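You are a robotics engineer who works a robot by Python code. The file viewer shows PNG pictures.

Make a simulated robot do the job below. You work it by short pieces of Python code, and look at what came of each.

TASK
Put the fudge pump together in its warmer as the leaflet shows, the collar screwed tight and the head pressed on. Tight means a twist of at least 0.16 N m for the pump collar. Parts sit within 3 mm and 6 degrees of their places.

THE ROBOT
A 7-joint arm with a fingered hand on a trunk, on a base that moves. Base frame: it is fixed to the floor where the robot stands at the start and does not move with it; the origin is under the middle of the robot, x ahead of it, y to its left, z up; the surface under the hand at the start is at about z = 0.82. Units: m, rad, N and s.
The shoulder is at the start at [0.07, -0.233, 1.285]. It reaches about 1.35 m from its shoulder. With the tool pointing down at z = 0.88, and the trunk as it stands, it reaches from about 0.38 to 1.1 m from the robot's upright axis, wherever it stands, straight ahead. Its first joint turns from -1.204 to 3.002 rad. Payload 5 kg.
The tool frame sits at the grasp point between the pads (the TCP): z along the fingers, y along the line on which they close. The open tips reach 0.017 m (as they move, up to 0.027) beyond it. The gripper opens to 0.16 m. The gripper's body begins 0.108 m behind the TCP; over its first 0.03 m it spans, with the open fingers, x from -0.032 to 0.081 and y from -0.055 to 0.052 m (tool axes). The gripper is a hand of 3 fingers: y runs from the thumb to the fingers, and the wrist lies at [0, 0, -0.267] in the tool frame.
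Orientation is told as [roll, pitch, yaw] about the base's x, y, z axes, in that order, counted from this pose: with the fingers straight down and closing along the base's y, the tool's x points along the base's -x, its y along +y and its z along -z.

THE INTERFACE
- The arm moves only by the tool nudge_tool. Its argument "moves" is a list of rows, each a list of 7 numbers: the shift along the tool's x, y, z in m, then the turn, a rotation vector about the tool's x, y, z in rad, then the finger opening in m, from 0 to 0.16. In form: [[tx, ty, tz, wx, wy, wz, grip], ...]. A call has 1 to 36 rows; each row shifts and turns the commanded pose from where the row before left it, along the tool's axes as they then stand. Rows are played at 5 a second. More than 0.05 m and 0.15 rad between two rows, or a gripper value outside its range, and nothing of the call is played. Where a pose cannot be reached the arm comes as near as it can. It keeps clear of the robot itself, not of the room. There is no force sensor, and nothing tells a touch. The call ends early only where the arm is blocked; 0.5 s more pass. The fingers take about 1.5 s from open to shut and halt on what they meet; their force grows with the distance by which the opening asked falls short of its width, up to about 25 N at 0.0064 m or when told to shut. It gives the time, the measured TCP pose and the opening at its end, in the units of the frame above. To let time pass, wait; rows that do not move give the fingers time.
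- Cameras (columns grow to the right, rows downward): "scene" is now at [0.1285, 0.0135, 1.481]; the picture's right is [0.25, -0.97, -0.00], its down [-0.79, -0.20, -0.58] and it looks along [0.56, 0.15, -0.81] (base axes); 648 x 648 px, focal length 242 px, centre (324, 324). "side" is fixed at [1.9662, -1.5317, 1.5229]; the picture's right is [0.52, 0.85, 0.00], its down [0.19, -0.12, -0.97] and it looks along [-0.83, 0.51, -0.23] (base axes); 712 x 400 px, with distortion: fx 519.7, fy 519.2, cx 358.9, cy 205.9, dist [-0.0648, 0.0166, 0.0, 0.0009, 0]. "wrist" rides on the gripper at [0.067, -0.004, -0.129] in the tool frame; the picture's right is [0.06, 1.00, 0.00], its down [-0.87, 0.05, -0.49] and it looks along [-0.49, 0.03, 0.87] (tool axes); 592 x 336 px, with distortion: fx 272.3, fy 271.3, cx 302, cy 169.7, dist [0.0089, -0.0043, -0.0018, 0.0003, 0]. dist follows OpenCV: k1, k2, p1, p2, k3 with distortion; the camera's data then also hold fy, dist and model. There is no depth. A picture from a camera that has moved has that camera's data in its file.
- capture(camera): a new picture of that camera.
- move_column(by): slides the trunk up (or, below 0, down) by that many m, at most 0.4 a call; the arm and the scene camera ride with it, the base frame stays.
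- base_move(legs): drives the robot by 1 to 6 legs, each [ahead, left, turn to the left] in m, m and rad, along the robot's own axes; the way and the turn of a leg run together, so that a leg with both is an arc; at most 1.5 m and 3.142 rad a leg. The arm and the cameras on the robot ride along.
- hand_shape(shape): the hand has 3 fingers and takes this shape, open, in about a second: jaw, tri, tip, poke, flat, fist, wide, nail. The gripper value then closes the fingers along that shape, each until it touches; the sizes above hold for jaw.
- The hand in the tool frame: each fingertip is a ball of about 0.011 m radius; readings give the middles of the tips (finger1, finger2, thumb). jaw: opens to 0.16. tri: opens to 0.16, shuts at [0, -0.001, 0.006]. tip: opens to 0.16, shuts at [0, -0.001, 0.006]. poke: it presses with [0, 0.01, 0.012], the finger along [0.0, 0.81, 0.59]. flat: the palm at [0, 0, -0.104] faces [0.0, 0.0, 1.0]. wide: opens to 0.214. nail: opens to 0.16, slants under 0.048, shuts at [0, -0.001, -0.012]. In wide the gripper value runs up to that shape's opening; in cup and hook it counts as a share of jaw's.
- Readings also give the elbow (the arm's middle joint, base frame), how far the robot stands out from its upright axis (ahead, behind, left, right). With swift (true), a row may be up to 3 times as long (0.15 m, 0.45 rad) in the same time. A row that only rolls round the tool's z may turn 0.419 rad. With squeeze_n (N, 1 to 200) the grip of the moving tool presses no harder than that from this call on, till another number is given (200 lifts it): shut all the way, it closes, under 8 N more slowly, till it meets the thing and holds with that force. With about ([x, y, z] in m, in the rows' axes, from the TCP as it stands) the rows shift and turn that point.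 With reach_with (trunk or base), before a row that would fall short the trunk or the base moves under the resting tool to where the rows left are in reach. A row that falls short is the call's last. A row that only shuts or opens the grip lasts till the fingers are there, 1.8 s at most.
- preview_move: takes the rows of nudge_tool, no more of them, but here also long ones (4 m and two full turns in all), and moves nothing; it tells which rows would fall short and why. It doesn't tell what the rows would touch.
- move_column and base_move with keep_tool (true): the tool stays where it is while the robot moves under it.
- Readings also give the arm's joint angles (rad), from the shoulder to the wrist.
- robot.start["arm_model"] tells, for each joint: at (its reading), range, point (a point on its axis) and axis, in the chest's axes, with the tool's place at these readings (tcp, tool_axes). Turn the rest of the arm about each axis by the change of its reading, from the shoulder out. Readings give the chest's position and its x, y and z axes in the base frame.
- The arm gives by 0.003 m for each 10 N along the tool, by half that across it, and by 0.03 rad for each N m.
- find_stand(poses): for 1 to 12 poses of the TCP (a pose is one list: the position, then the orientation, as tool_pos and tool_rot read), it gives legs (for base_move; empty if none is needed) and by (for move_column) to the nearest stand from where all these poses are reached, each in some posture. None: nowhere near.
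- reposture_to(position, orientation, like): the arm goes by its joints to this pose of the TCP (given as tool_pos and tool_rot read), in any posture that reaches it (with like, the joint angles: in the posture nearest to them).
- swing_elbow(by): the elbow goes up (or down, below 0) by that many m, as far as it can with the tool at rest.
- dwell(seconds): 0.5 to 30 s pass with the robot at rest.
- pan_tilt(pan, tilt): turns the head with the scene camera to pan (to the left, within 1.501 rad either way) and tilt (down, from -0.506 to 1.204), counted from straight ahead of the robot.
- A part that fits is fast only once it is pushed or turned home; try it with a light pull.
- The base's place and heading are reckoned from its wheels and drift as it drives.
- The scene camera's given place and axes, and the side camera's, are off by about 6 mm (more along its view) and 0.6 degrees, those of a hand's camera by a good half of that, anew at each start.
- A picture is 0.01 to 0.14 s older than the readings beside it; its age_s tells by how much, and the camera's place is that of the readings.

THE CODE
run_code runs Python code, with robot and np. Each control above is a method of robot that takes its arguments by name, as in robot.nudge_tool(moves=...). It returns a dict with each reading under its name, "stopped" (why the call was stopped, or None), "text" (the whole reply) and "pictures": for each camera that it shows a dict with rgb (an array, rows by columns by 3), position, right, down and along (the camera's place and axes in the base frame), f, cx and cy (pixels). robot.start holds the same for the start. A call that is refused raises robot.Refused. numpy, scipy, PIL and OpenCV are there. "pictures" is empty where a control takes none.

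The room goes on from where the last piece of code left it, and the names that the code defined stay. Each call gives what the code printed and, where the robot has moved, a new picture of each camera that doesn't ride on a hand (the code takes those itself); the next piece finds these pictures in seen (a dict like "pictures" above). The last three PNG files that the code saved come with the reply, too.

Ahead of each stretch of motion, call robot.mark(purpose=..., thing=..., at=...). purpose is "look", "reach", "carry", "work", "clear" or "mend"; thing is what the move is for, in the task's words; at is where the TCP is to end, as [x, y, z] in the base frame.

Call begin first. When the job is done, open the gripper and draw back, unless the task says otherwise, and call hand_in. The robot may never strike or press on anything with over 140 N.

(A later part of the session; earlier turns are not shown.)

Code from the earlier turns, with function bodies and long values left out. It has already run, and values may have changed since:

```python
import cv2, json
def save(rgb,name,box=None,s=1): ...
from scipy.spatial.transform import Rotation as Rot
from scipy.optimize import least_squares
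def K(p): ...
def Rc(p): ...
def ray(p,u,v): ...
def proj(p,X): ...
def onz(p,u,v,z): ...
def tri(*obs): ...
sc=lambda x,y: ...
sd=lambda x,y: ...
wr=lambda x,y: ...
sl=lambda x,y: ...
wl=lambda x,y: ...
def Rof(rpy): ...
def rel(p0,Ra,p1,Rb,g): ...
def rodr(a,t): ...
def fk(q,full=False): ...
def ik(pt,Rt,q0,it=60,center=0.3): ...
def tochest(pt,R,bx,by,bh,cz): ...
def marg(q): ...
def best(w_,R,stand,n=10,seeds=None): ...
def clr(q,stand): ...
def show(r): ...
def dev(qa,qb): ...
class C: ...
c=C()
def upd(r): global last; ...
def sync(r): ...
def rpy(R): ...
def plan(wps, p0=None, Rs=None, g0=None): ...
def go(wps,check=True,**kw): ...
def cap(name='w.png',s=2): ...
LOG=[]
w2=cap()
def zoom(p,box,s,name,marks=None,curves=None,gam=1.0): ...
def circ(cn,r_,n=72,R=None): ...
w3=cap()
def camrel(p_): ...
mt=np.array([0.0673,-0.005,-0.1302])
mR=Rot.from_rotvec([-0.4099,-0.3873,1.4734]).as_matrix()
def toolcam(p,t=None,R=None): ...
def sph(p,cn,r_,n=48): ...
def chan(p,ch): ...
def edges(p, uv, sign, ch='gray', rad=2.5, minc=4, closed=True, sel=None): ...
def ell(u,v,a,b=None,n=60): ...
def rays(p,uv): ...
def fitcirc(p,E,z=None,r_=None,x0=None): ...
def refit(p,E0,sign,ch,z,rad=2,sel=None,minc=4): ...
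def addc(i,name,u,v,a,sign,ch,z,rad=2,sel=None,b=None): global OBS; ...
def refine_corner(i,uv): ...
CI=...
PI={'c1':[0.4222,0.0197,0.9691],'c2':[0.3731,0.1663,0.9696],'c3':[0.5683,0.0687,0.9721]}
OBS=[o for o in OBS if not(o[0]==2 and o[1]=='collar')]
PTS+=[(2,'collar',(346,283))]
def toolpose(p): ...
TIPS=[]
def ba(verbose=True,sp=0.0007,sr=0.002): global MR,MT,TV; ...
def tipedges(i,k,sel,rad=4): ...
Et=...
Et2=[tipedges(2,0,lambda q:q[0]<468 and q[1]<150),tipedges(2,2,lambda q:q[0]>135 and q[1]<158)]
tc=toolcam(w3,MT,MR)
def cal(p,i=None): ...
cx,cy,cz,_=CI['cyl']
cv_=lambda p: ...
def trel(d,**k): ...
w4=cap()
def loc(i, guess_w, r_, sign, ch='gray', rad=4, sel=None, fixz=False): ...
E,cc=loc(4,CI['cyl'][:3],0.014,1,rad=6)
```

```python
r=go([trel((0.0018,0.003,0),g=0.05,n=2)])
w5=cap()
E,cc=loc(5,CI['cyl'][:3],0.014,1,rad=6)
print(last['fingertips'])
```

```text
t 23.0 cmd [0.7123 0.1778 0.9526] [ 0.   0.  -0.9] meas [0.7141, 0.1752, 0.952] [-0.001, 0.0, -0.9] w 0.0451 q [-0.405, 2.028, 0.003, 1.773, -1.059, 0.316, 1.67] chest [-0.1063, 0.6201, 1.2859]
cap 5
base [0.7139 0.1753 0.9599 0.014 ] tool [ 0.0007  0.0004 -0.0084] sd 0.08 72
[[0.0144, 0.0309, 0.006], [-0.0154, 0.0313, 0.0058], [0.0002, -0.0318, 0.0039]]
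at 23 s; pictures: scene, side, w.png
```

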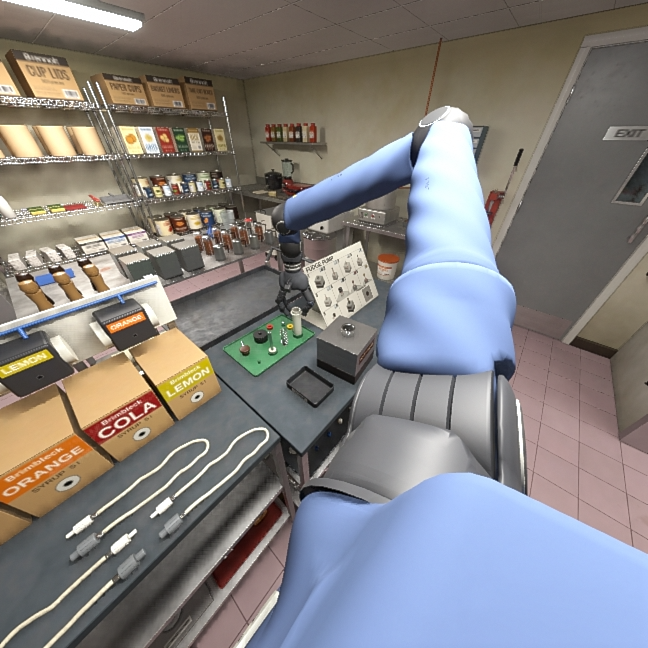

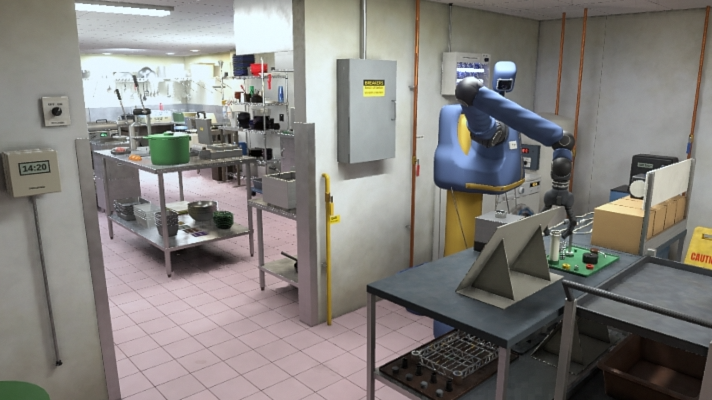

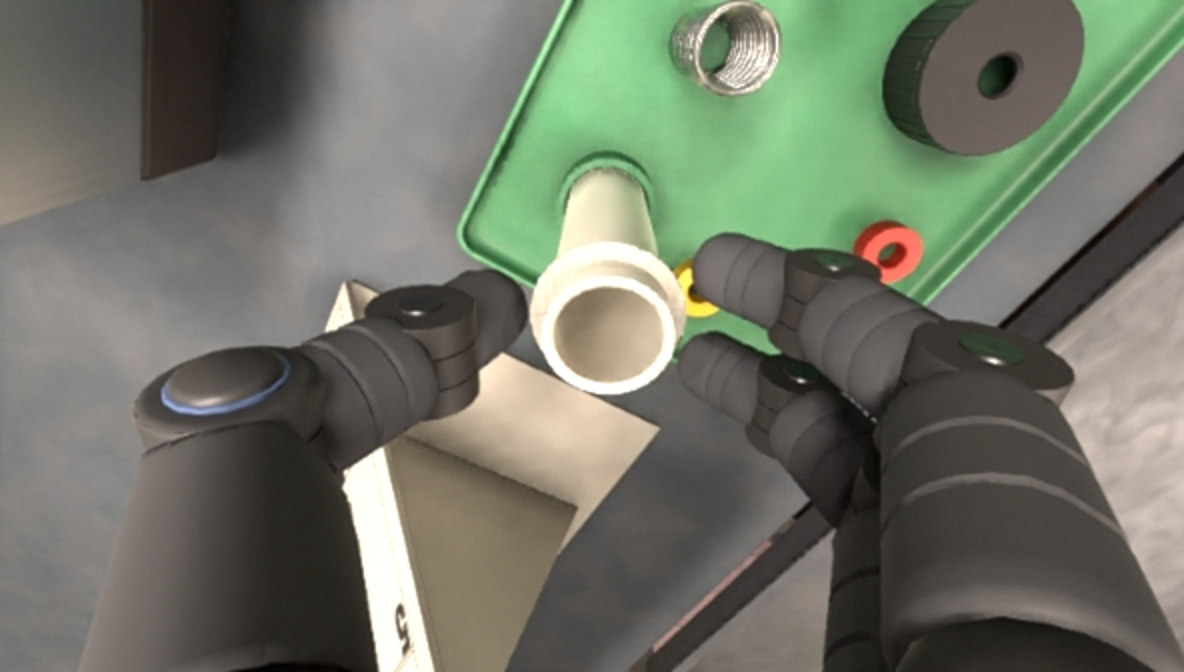

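```python
w6=cap()
print({k:w6['r'][k] for k in ['clock','tool_pos','width','fingertips']})
E,cc=loc(6,CI['cyl'][:3],0.014,1,rad=6)
for p_ in LOG[2:]: print(p_['r']['clock'],p_['r']['tool_pos'],p_['r']['width'],p_['age_s'])
```

```text
cap 6
{'clock': 23.0, 'tool_pos': [0.7141, 0.1752, 0.952], 'width': 0.0451, 'fingertips': [[0.0144, 0.0309, 0.006], [-0.0154, 0.0313, 0.0058], [0.0002, -0.0318, 0.0039]]}
base [0.7136 0.1756 0.9606 0.014 ] tool [ 0.0011  0.0004 -0.0092] sd 0.08 72
18.1 [0.4595, 0.0986, 1.0744] 0.1601 0.031
20.9 [0.7159, 0.1713, 1.0181] 0.069 0.023
22.1 [0.7106, 0.1714, 0.9513] 0.0595 0.039
23.0 [0.7141, 0.1752, 0.952] 0.0451 0.045
23.0 [0.7141, 0.1752, 0.952] 0.0451 0.045
at 23 s; pictures: w.png
```

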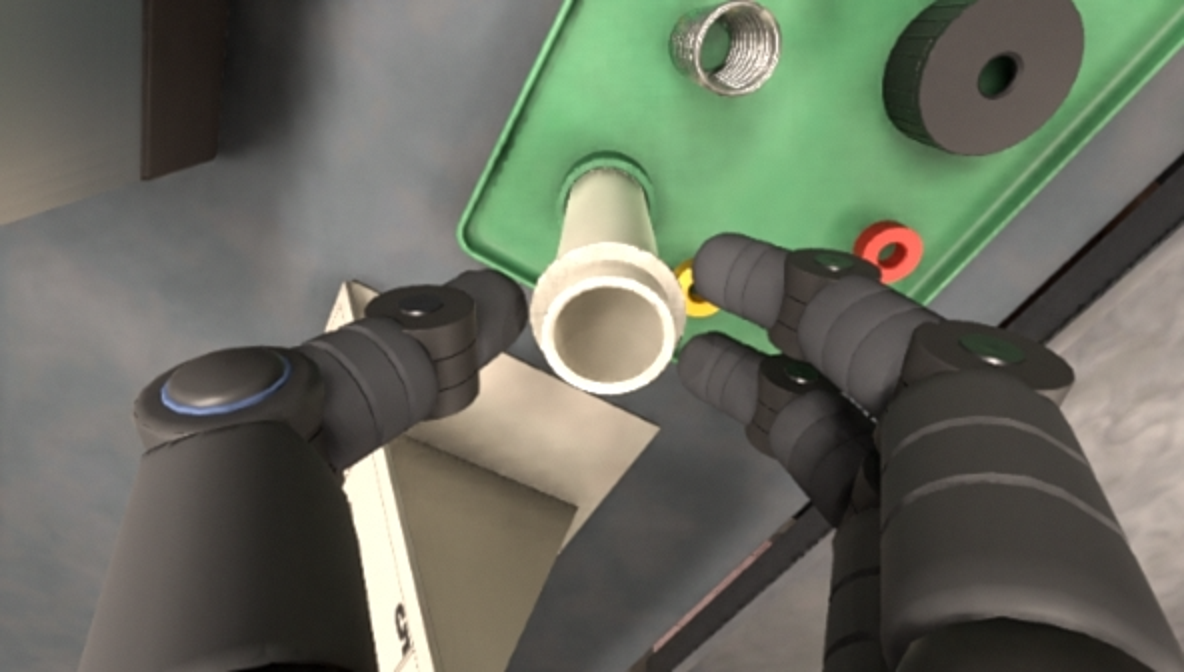

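```python
r=go([dict(g=0.0,n=1)],squeeze_n=14)
print(last['fingertips'])
w7=cap('a.png')
E,cc=loc(7,CI['cyl'][:3],0.014,1,rad=6)
```

```text
t 24.6 cmd [0.7123 0.1778 0.9526] [ 0.   0.  -0.9] meas [0.7141, 0.1752, 0.9518] [-0.001, 0.0, -0.9] w 0.0354 q [-0.405, 2.026, 0.003, 1.773, -1.058, 0.316, 1.669] chest [-0.1063, 0.62, 1.2859]
[[0.0149, 0.0272, 0.0064], [-0.0145, 0.0286, 0.006], [-0.0002, -0.0289, 0.0041]]
cap 7
base [0.7152 0.1761 0.9604 0.014 ] tool [ 0.0005  0.0019 -0.0091] sd 0.09 72
at 25 s; pictures: scene, side, a.png
```

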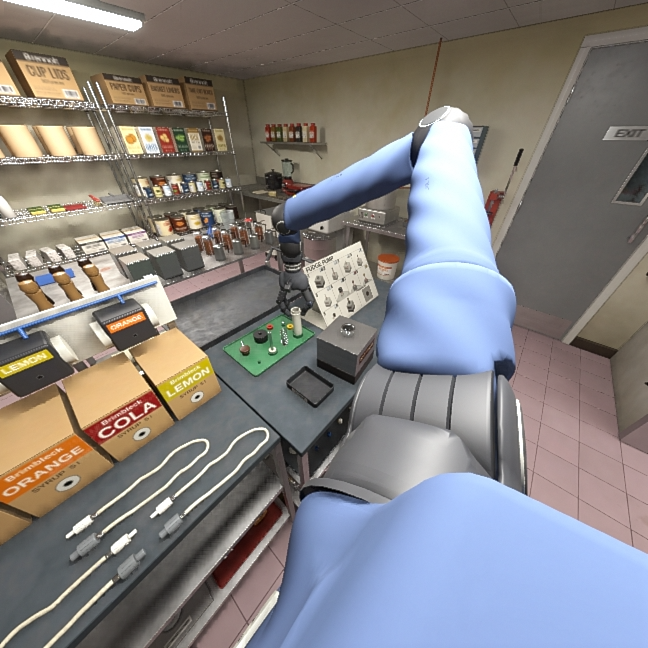

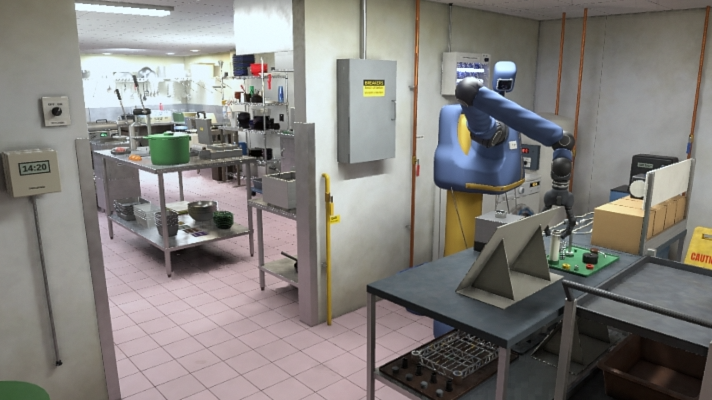

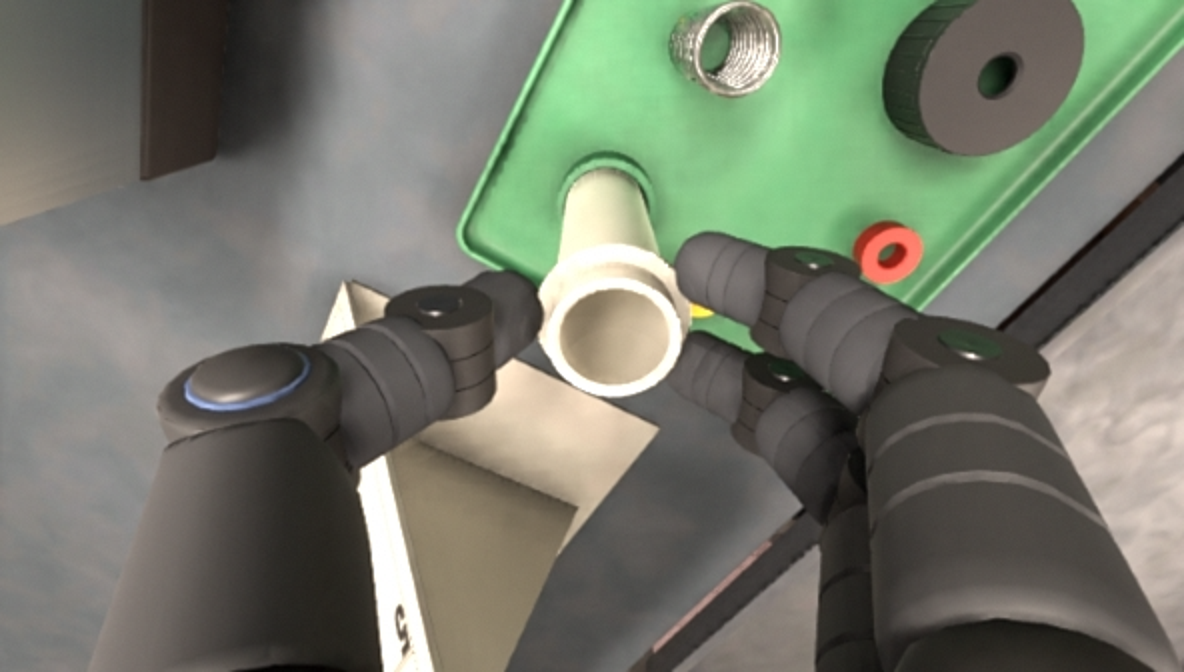

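```python
robot.mark(purpose='carry',thing='pump cylinder',at=[0.471,0.119,1.01])
r=go([trel((0,0,-0.024),v=0.008),dict(p=(0.69,0.178,1.13),v=0.035)])
w8=cap('a.png')
def tcam(i): return toolcam(LOG[i],MT,MR)
def loct(i,guess_t,r_,sign,ch='gray',rad=4,sel=None,fixz=False):
    p=tcam(i);cc=np.r_[guess_t,r_]
    for k in range(3):
        E=edges(p,proj(p,circ(cc[:3],cc[3])),sign,ch,rad if k==0 else 2,4,sel=sel)
        cc,sd_=fitcirc(p,E,r_=r_,x0=cc[:3]) if not fixz else fitcirc(p,E,z=guess_t[2],x0=cc[:3])
    print('tool',cc,'sd',round(sd_,2),len(E))
    return E,cc
E,cc=loct(8,(0.0005,0.0019,-0.009),0.014,1,rad=6)
zoom(w8,(250,60,370,210),7,'b.png',curves=[E,proj(tcam(8),circ((0.0005,0.0004,0.124),0.017))])
```

```text
t 26.7 cmd [0.69  0.178 1.13 ] [ 0.   0.  -0.9] meas [0.6942, 0.1772, 1.1248] [0.001, -0.001, -0.9] w 0.0338 q [-0.14, 2.162, -0.054, 1.794, -1.215, 0.513, 1.63] chest [-0.1071, 0.6197, 1.2849]
cap 8
tool [ 0.0003  0.0017 -0.0086  0.014 ] sd 0.07 72
at 27 s; pictures: scene, side, a.png, b.png
```

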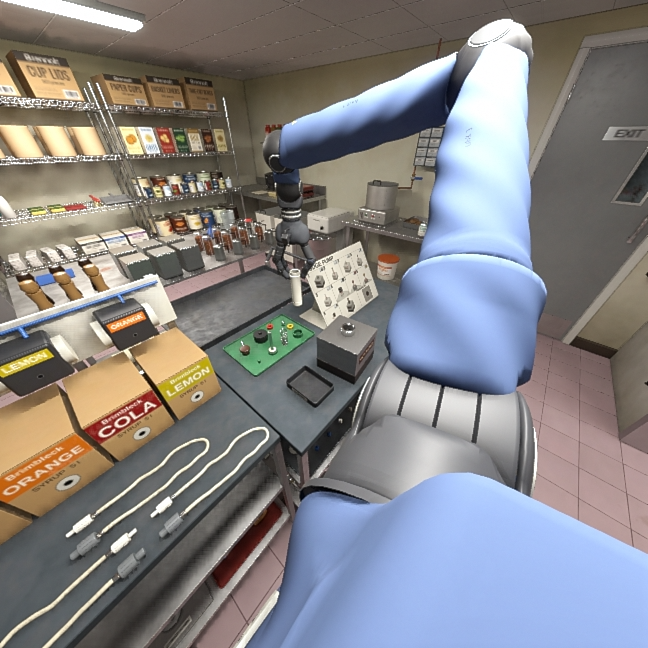

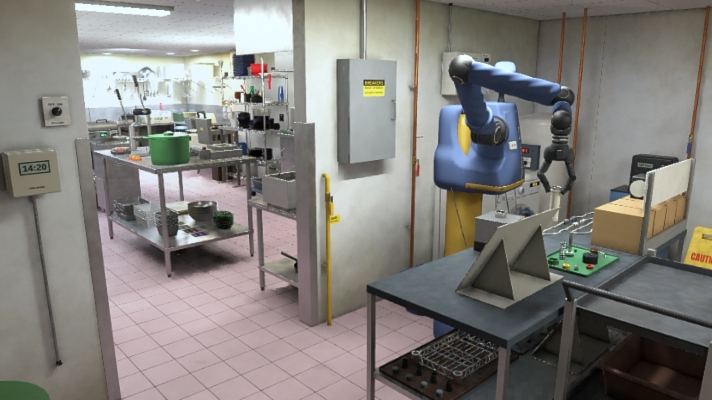

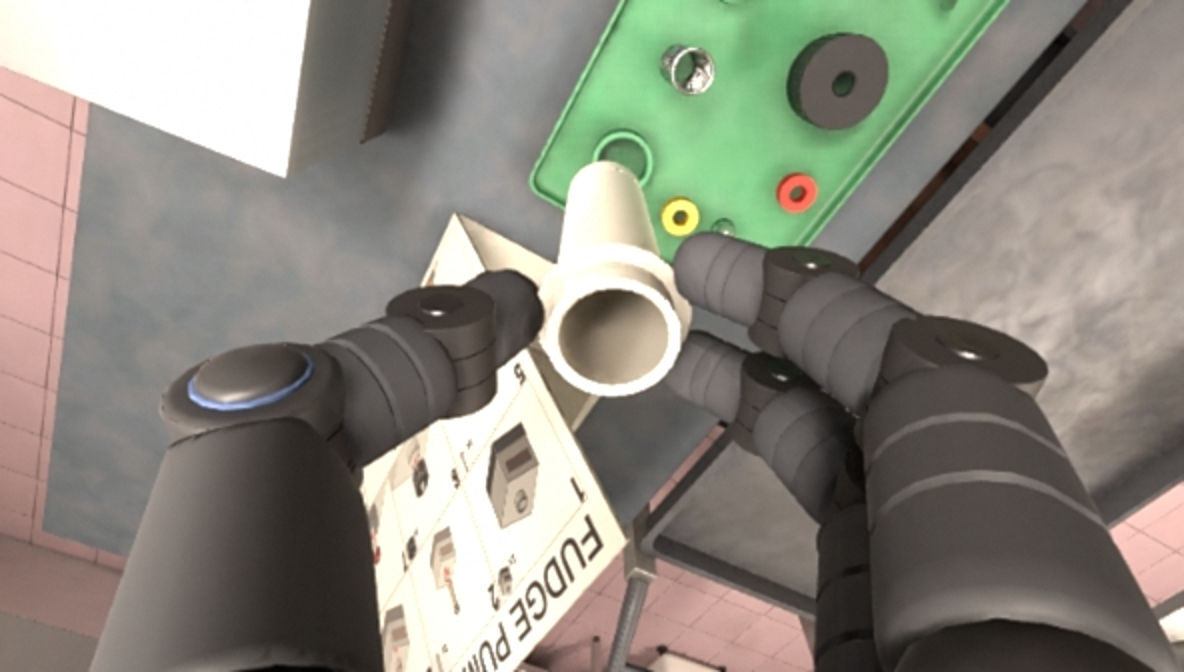

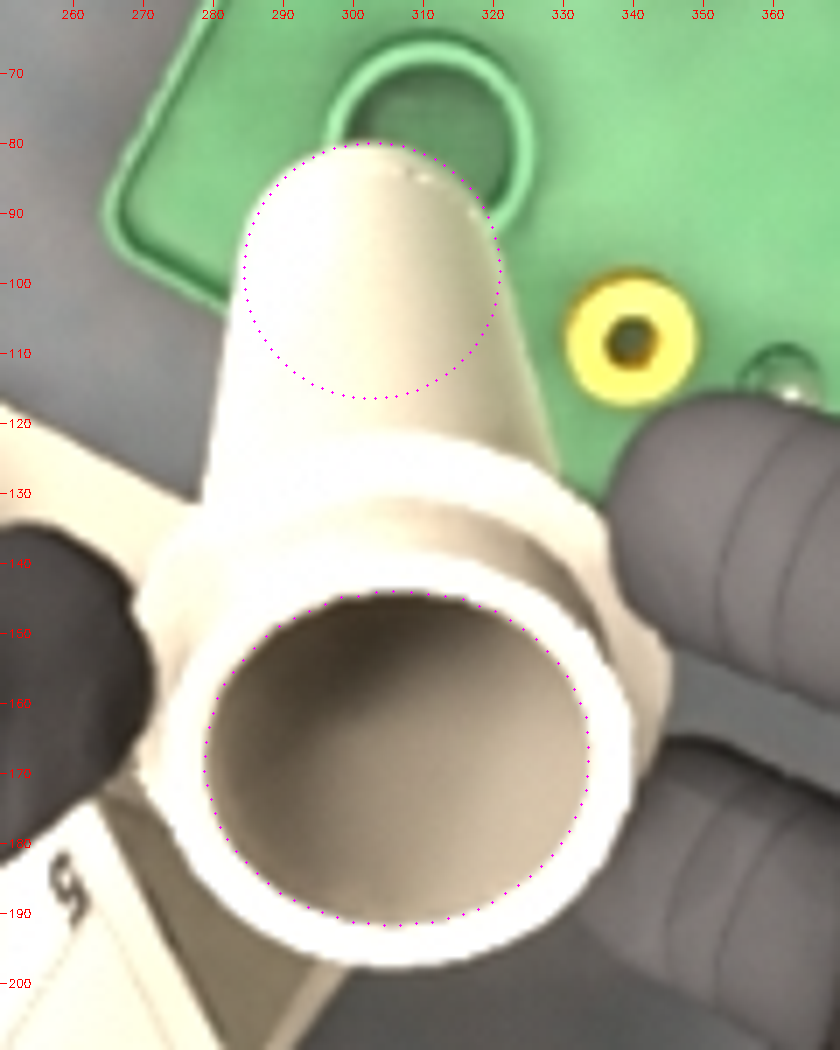

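```python
Eb,cb=loct(8,(0.0005,0.0004,0.124),0.017,-1,'b',rad=3,sel=lambda q:q[1]<97,fixz=True)
def align(R,a_t):
    # turn the tool a little so that the tool-frame axis a_t points straight down
    a=R@(np.array(a_t)/np.linalg.norm(a_t));v=np.cross(a,[0,0,-1.])
    return Rot.from_rotvec(v/np.linalg.norm(v)*np.arcsin(np.linalg.norm(v))).as_matrix()@R
Rn=align(Rof([0,0,-0.9]),cb[:3]-cc[:3]);print(rpy(Rn))
neck=np.array(CI['neck'][:3])
tgt=neck+[0,0,0.018]-Rn@cb[:3]+[0.0005,0.0014,0.0056]
r=go([dict(p=(0.62,0.16,1.16),R=Rn),dict(p=tgt+[0.03,0.008,0.012]),dict(p=tgt,n=2)])
w9=cap('a.png')
p=cal(9)
zoom(w9,(260,55,350,145),10,'b.png',curves=[proj(p,circ(neck,0.0183)),proj(p,circ(neck,0.0238)),proj(tcam(9),circ(cb[:3],0.017))])
zoom(w9,(260,55,350,145),10,'c.png')
```

```text
tool [-0.0002 -0.0001  0.124   0.0175] sd 0.13 32
[ 0.0132  0.0032 -0.9   ]
t 28.7 cmd [0.4707 0.1195 1.1409] [ 0.0132  0.0032 -0.9   ] meas [0.4737, 0.1174, 1.1408] [0.013, 0.004, -0.9] w 0.0337 q [0.517, 2.286, -0.607, 2.199, -1.197, 0.499, 1.62] chest [-0.1084, 0.6194, 1.285]
cap 9
at 29 s; pictures: scene, side, a.png, b.png, c.png
```

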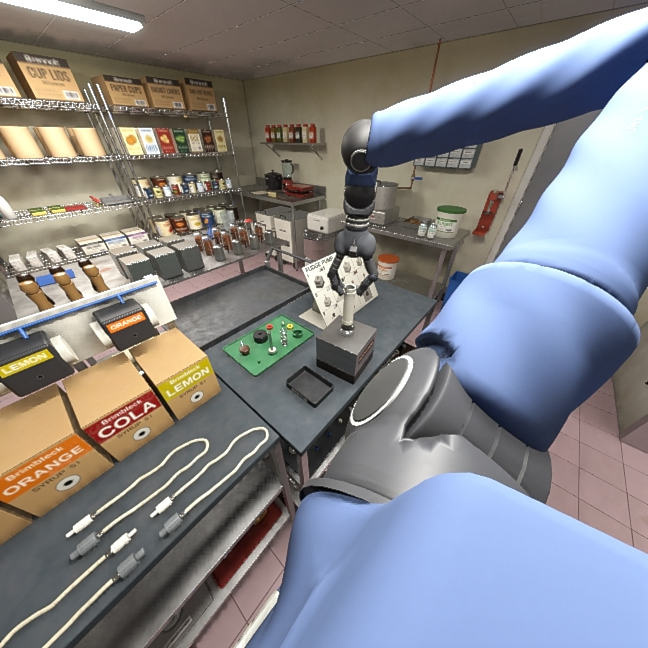

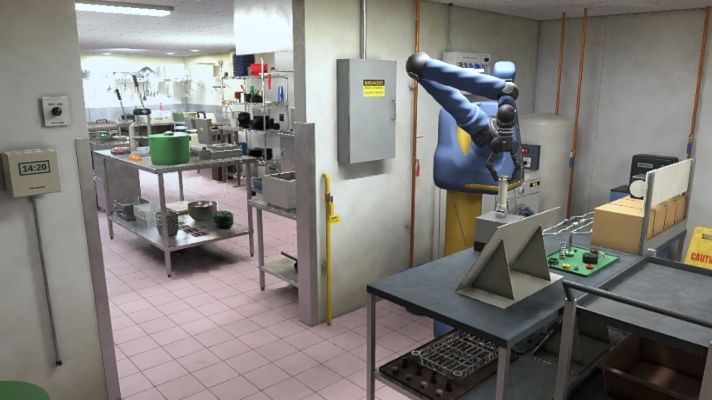

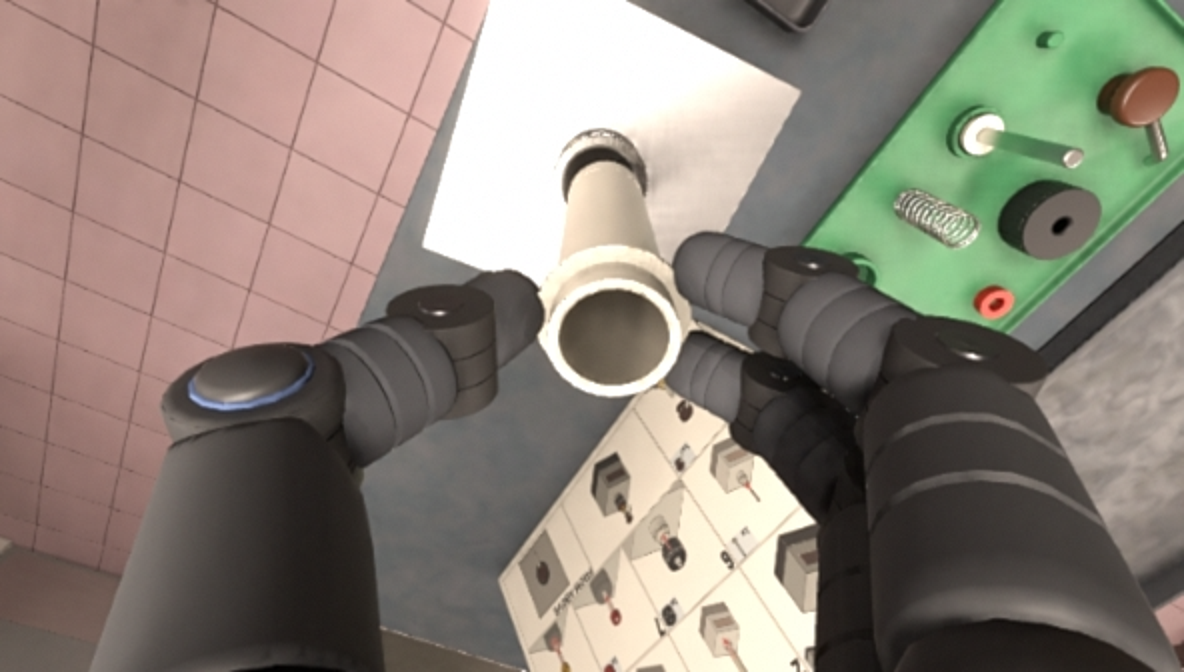

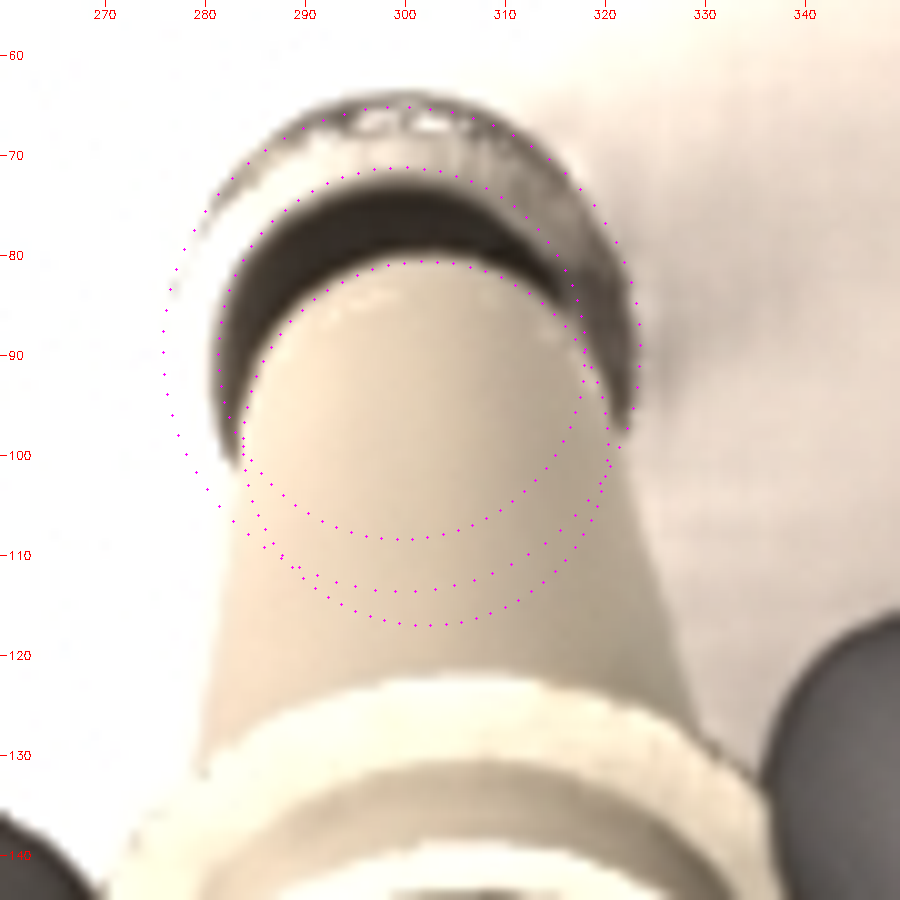

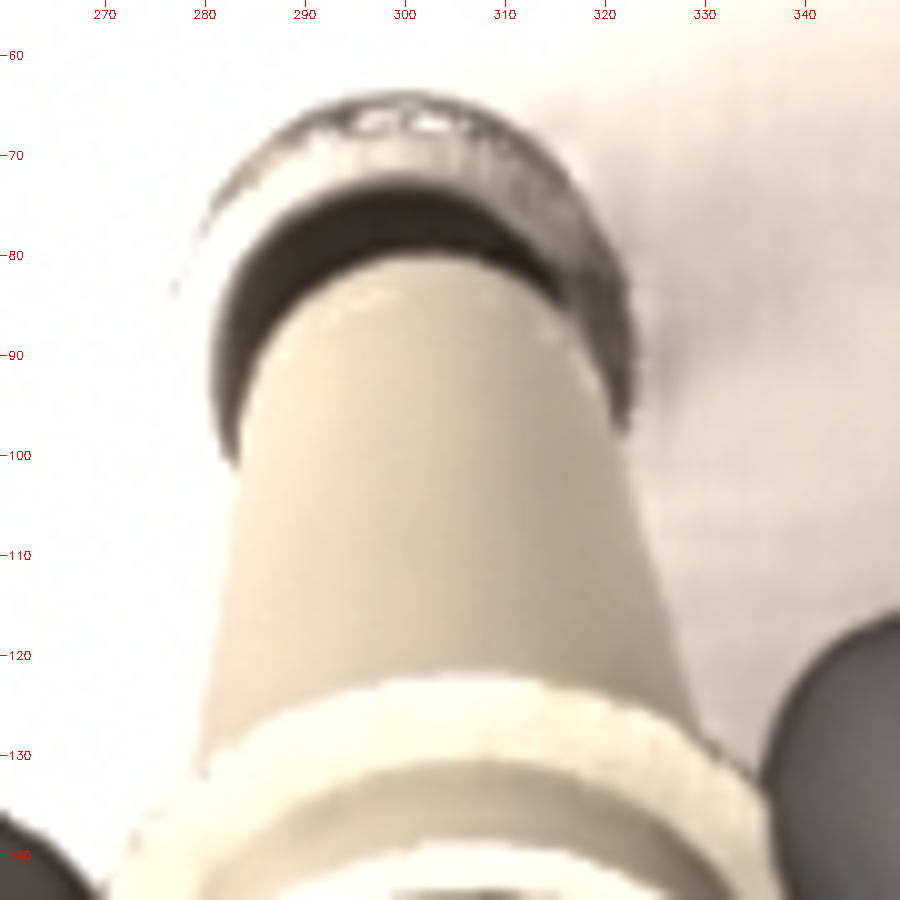

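```python
def addw(i,name,sign,ch,rad=3,sel=None,minc=4):
    global OBS
    p=cal(i);cc=np.array(CI[name])
    for k in range(2):
        E=edges(p,proj(p,circ(cc[:3],cc[3])),sign,ch,rad if k==0 else 1.5,minc,sel=sel);cc,sd_=fitcirc(p,E,z=cc[2],r_=cc[3],x0=cc[:3])
    print(i,name,cc,round(sd_,2),len(E))
    OBS=[o for o in OBS if not(o[0]==i and o[1]==name)]+[(i,name,E)];return E
def addp(i,name,uv=None,ref=True):
    global PTS
    if uv is None: uv=tuple(proj(cal(i),PI[name]))
    if ref: uv=refine_corner(i,uv)
    PTS=[o for o in PTS if not(o[0]==i and o[1]==name)]+[(i,name,uv)];return uv
PTS=[(i,n,refine_corner(i,uv) if n!='collar' else uv) for i,n,uv in PTS]
PI['c4']=list(onz(cal(2),388.5,198,0.968));addp(2,'c4',(388.5,198))
m9=[addp(9,'c1',(211,123)),addp(9,'c4',(400,46))];m8=[addp(8,'c3',(143,88))]
E9=[addw(9,'neck',1,'gray',sel=lambda q:q[1]<84 or (q[0]<290 and q[1]<92)),addw(9,'red',-1,'r'),addw(9,'collar',0,'gray',sel=lambda q:q[0]>520 or q[1]>120)]
E8=[addw(8,'yel',-1,'r'),addw(8,'red',-1,'r'),addw(8,'collar',0,'gray')]
addw(4,'cyl',1,'gray');addw(4,'collar',0,'gray');addw(4,'red',-1,'r',sel=lambda q:q[1]<124)
ba()
zoom(w9,(200,0,592,170),3,'a.png',curves=E9,marks=m9)
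zoom(w8,(130,0,470,130),4,'b.png',curves=E8,marks=m8)
Eb,cb=loct(9,cb[:3],0.0172,-1,'gray',rad=2,sel=lambda q:q[1]<86 or (q[0]<290 and q[1]<96),fixz=True)
p=cal(9);neck=np.array(CI['neck'][:3]);print('neck - foot',neck-(p['tp']+p['tR']@cb[:3]))
E,cc=loct(9,(0.0005,0.0019,-0.009),0.014,1,rad=6);print('axis',p['tR']@(cb[:3]-cc[:3]))
```

```text
9 neck [0.4715 0.118  0.9933 0.0183] 0.2 31
9 red [0.8305 0.2453 0.8387 0.0143] 0.31 72
9 collar [0.7872 0.3107 0.8573 0.0286] 0.43 57
8 yel [0.7781 0.1734 0.8378 0.0143] 0.22 72
8 red [0.8316 0.2462 0.8387 0.0143] 0.2 72
8 collar [0.7875 0.3108 0.8573 0.0286] 0.38 68
4 cyl [0.7135 0.1753 0.9588 0.0138] 0.08 72
4 collar [0.7855 0.3111 0.8573 0.0286] 0.22 55
4 red [0.8293 0.2461 0.8387 0.0143] 0.15 31
cost 40.55058167685327 mount [ 0.0005 -0.0001  0.0005 -0.0043 -0.0005  0.0005] sd [0.0006 0.0007 0.001  0.0022 0.0023 0.0027] tips [0.011  0.0117]
 view 1 [ 0.0006 -0.0001 -0.0001 -0.0003 -0.0007 -0.0006]
 view 2 [-0.0006  0.0003  0.0007  0.0005  0.      0.0017]
 view 3 [-0.     -0.0002  0.0001 -0.0009 -0.0002 -0.0005]
 view 4 [ 0.0007 -0.0003 -0.0001  0.0026 -0.0004  0.0006]
 view 8 [-0.0003  0.0001 -0.0001 -0.0002  0.0005 -0.0007]
 view 9 [-0.0002  0.0002 -0.0002 -0.0001  0.0004  0.    ]
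  neck [0.4708 0.1188 0.9943 0.0182]
  cyl [0.7144 0.1745 0.958  0.014 ]
  yel [0.7774 0.1741 0.8363 0.0144]
  red [0.8315 0.247  0.836  0.0143]
  collar [0.7868 0.312  0.8562 0.0287]
  c1 [0.4224 0.0207 0.9685]
  c2 [0.3726 0.1689 0.9689]
  c3 [0.5702 0.0706 0.969 ]
  c4 [0.5195 0.2163 0.9715]
tool [ 0.0007 -0.0002  0.124   0.0171] sd 0.06 25
neck - foot [-0.0031 -0.0005 -0.0213]
tool [ 0.0005  0.0016 -0.0095  0.014 ] sd 0.07 72
axis [-0.0005  0.0006 -0.1335]
at 29 s; pictures: a.png, b.png
```

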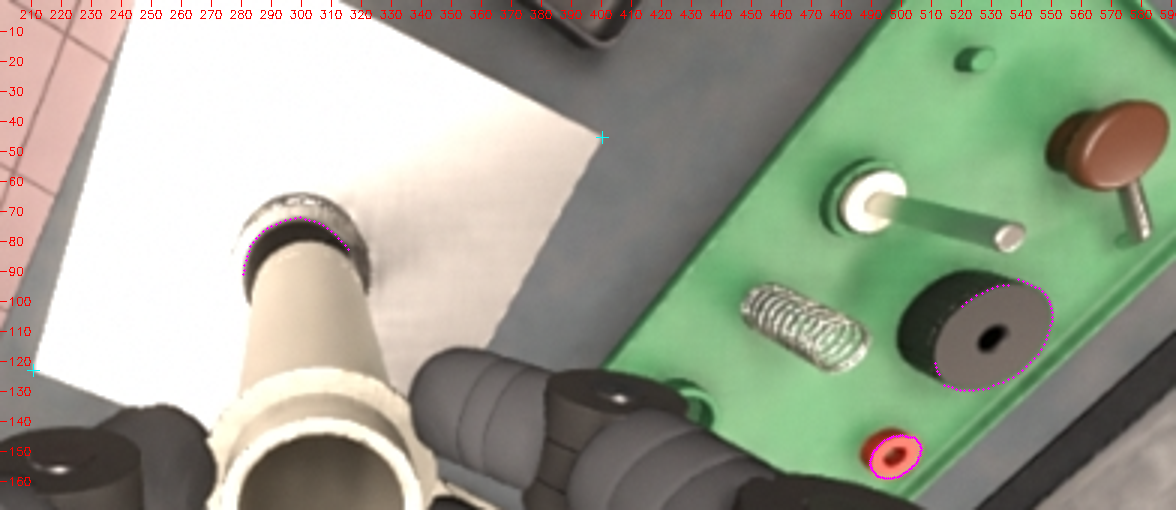

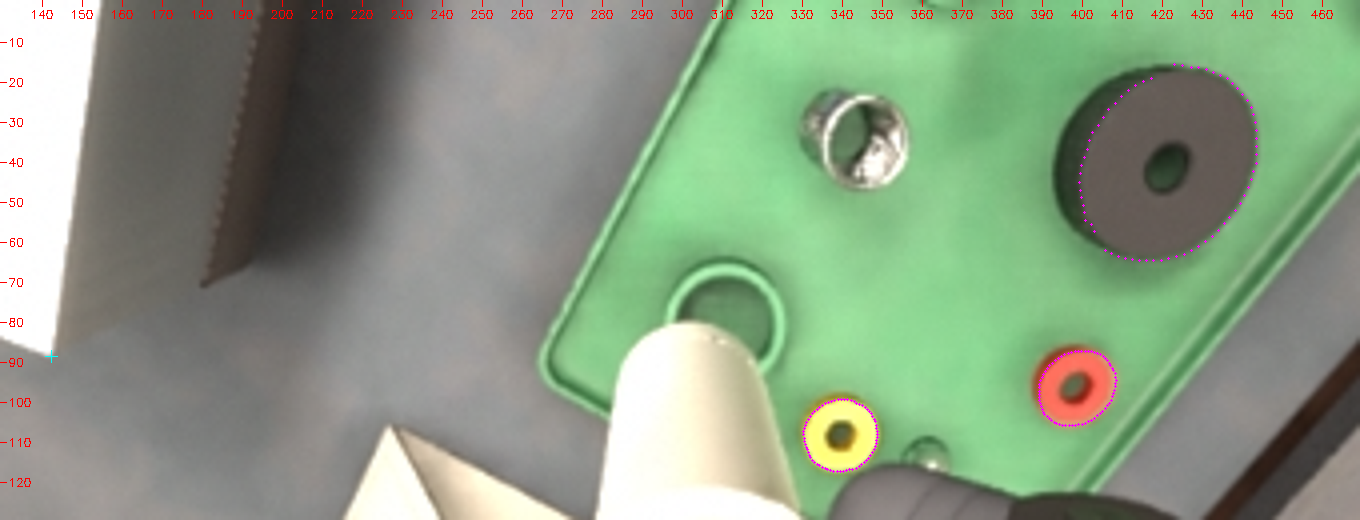

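```python
def brel(d,**k): return dict(p=c.p+np.array(d,float),**k)
r=go([brel((-0.0031,-0.0005,-0.016),n=3)])
w10=cap(None);i=len(LOG)-1
def neckfoot(i):
    p=cal(i);cc=np.array(CI['neck'])
    Eb,cb_=loct(i,cb[:3],0.0171,-1,'gray',rad=1.5,sel=lambda q:q[1]<90,fixz=True)
    for k in range(2):
        E=edges(p,proj(p,circ(cc[:3],cc[3])),1,'gray',2,4,sel=lambda q:q[1]<88);cc,sd_=fitcirc(p,E,z=cc[2],r_=cc[3],x0=cc[:3])
    print('neck',cc,sd_,len(E),'neck-foot',cc[:3]-(p['tp']+p['tR']@cb[:3]),'map-foot',neck-(p['tp']+p['tR']@cb[:3]))
    zoom(p,(265,58,340,125),12,'b.png',curves=[E,Eb])
    zoom(p,(265,58,340,125),12,'c.png')
neckfoot(i)
```

```text
t 29.7 cmd [0.4676 0.119  1.1249] [ 0.0132  0.0032 -0.9   ] meas [0.4699, 0.1182, 1.124] [0.011, 0.007, -0.901] w 0.0337 q [0.522, 2.271, -0.63, 2.213, -1.187, 0.473, 1.632] chest [-0.1095, 0.6189, 1.2863]
cap 10
tool [ 0.0002 -0.0001  0.124   0.0172] sd 0.15 24
neck [0.4703 0.1199 0.9943 0.0182] 0.2839832619875065 20 neck-foot [ 0.0002 -0.0002 -0.0053] map-foot [ 0.0007 -0.0013 -0.0053]
at 30 s; pictures: scene, side, b.png, c.png
```

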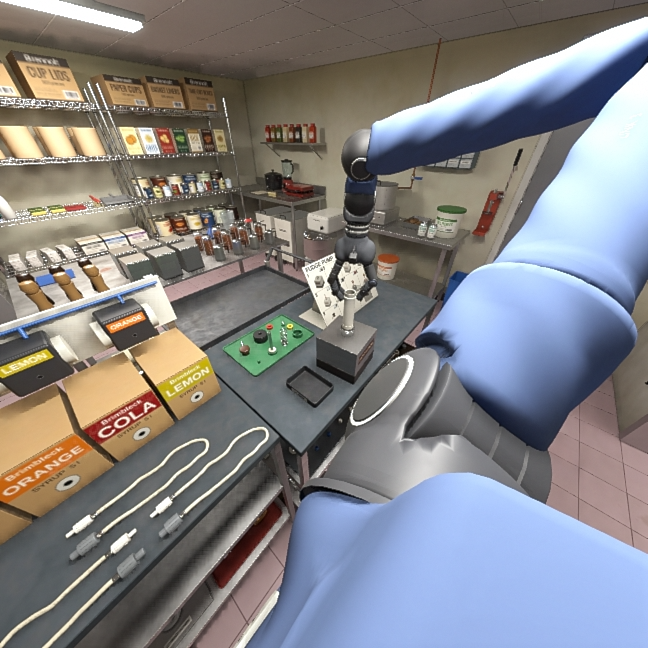

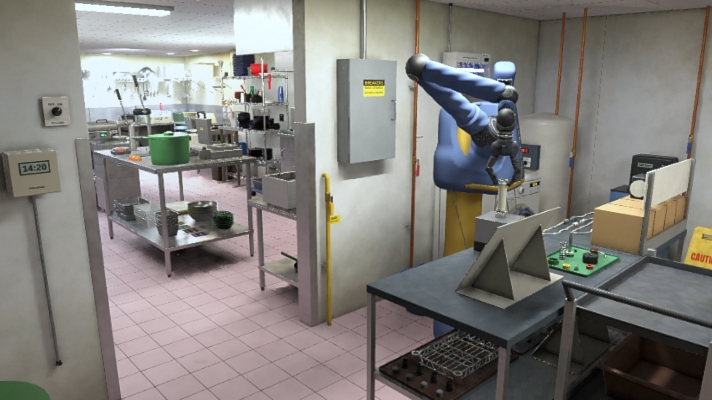

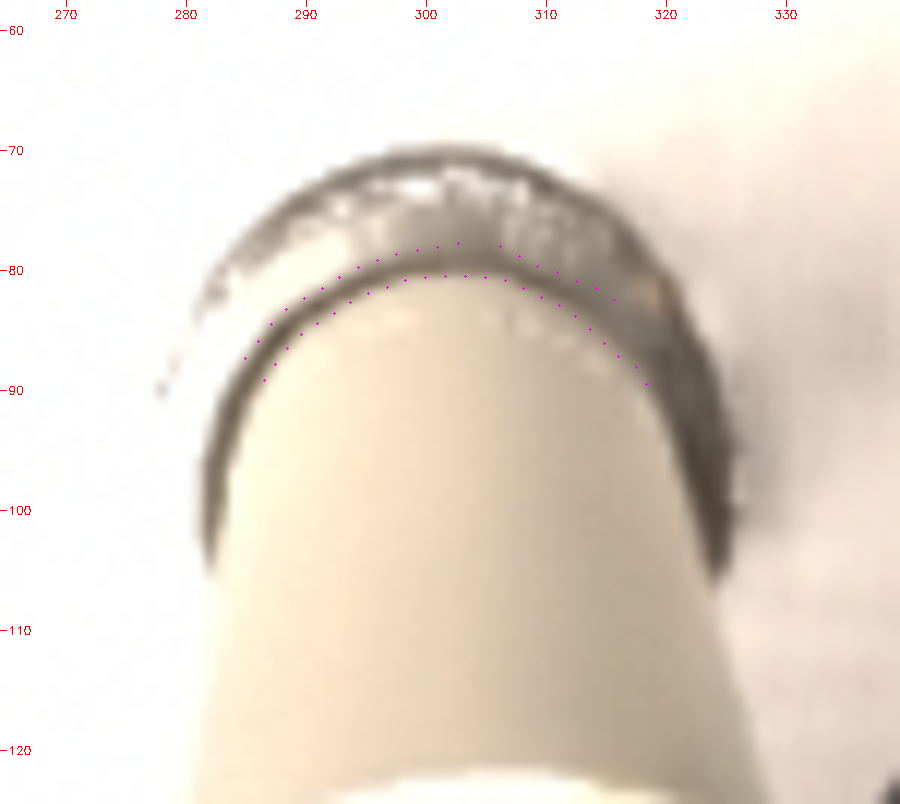

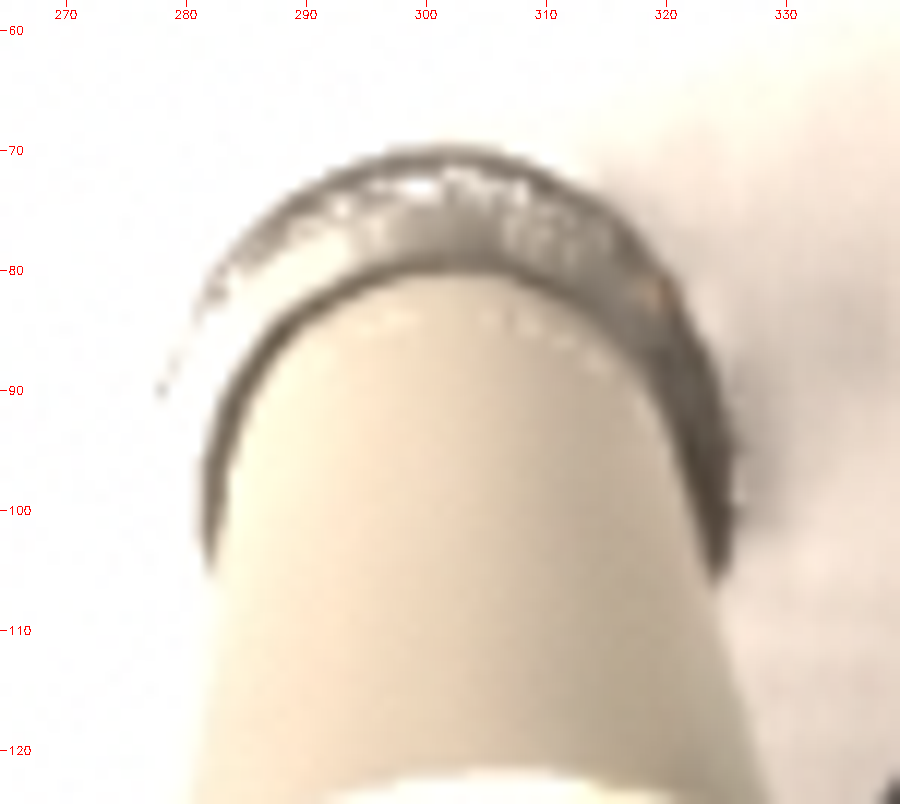

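```python
r=go([brel((0.0002,-0.0002,-0.012),v=0.004),brel((0.0002,-0.0002,-0.055),v=0.011)])
w11=cap('a.png');i=len(LOG)-1
E,cc=loct(i,(0.0005,0.0019,-0.009),0.014,1,rad=6)
p=cal(i);print('top',p['tp']+p['tR']@cc[:3],neck)
zoom(p,(255,65,350,150),10,'b.png',curves=[proj(p,circ(neck,0.0183))])
```

```text
t 31.7 cmd [0.4678 0.1188 1.0699] [ 0.0132  0.0032 -0.9   ] meas [0.47, 0.1198, 1.0686] [0.009, 0.007, -0.901] w 0.0125 q [0.517, 2.218, -0.712, 2.236, -1.134, 0.374, 1.653] chest [-0.1093, 0.6188, 1.286]
cap 11
tool [-0.0025  0.0054 -0.0051  0.014 ] sd 0.55 17
top [0.4756 0.1207 1.0728] [0.4708 0.1188 0.9943]
at 32 s; pictures: scene, side, a.png, b.png
```

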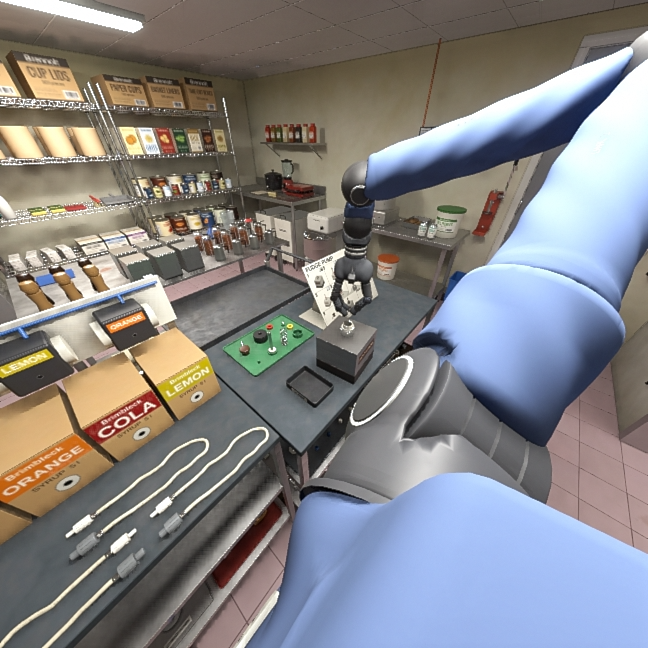

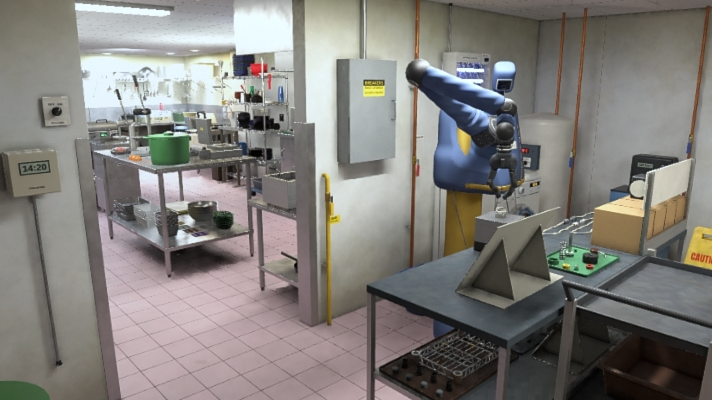

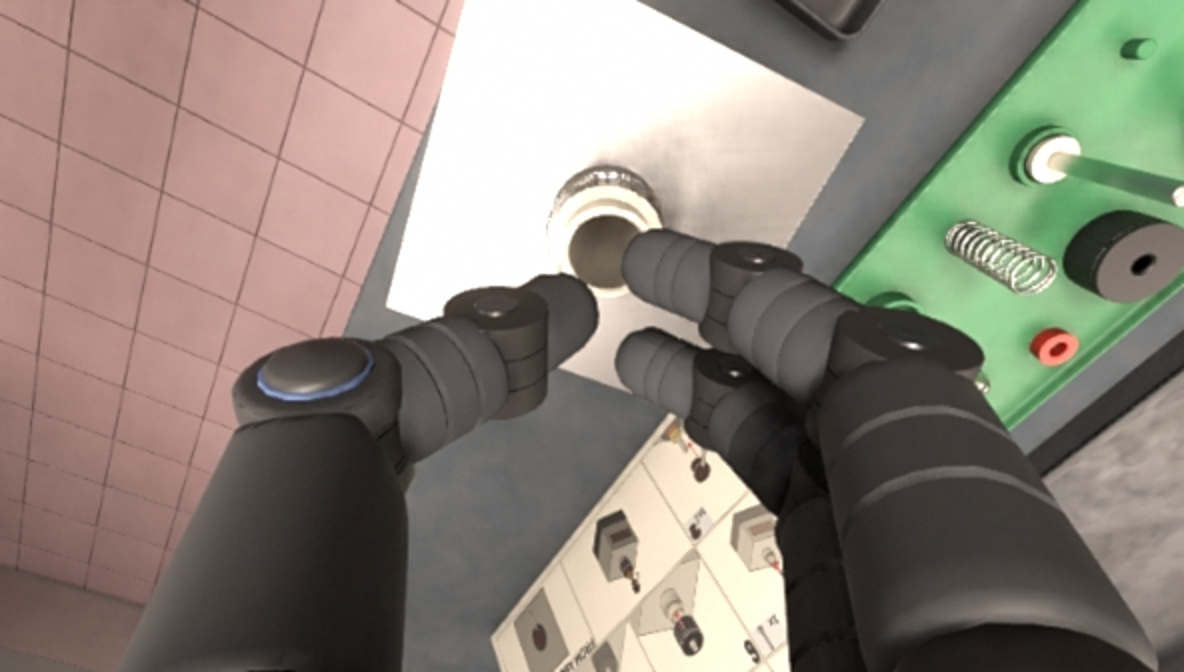

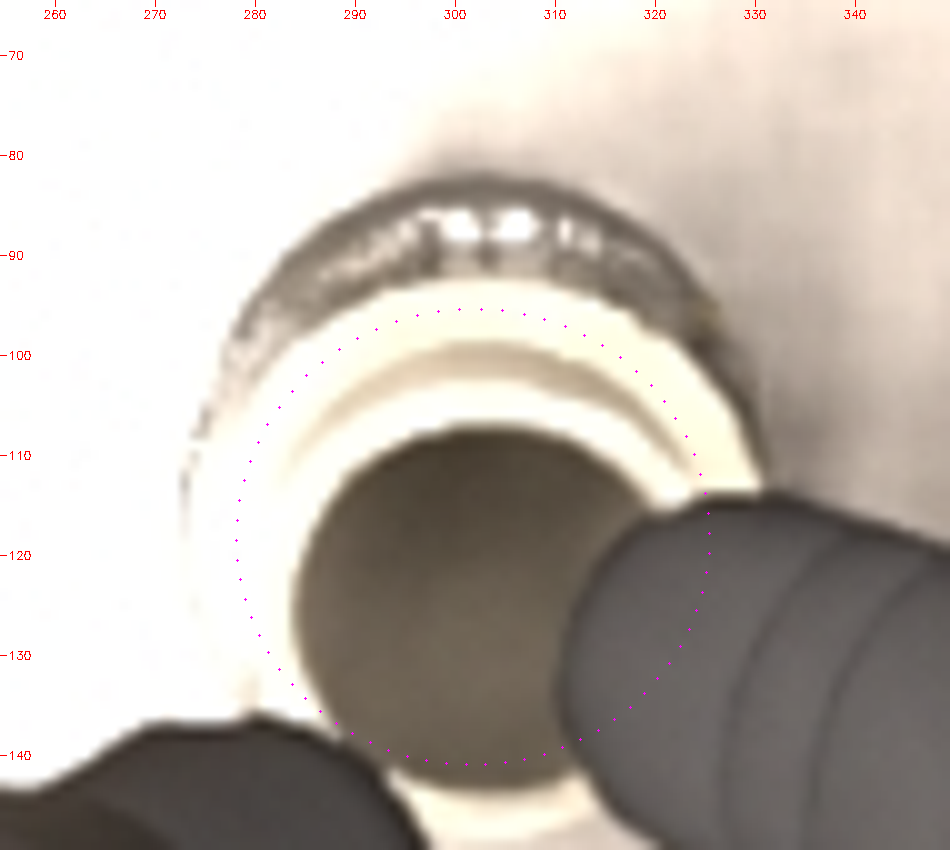

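```python
E,cc=loc(11,(0.4708,0.1188,1.009),0.014,1,rad=3,sel=lambda q:(q[0]<318 and q[1]<116) or (q[0]<290 and q[1]<134) or (296<q[0]<310 and q[1]>140))
p=cal(11)
print(onz(p,*refine_corner(11,(193,152)),PI['c1'][2]),PI['c1'],onz(p,*refine_corner(11,(432,59)),PI['c4'][2]),PI['c4'])
zoom(p,(255,65,350,150),10,'b.png',curves=[E,proj(p,circ((cc[0],cc[1],0.9975),0.0215))])
print(LOG[11]['r']['width'],LOG[11]['r']['fingertips'],LOG[11]['r']['clock'])
# ball and spring
print('ball',tri((cal(1),399.3,228.8),(cal(8),361.3,114.5)))
zoom(cal(8),(340,95,385,130),16,'a.png')
zoom(cal(1),(385,205,415,240),16,'c.png')
```

```text
base [0.471  0.1199 1.0116 0.014 ] tool [-0.0007  0.0006  0.0561] sd 0.08 41
[0.4227 0.0213 0.9685] [np.float64(0.4224324811424917), np.float64(0.02067253261041915), np.float64(0.9684909954788083)] [0.5196 0.2165 0.9715] [np.float64(0.5194948321047947), np.float64(0.216312164602585), np.float64(0.971474587898326)]
0.0125 [[0.0148, 0.0169, 0.0062], [-0.0149, 0.0173, 0.0058], [-0.0001, -0.0169, 0.005]] 31.7
ball (array([0.8109, 0.1896, 0.8355]), [0.0009, 0.0009])
at 32 s; pictures: b.png, a.png, c.png
```

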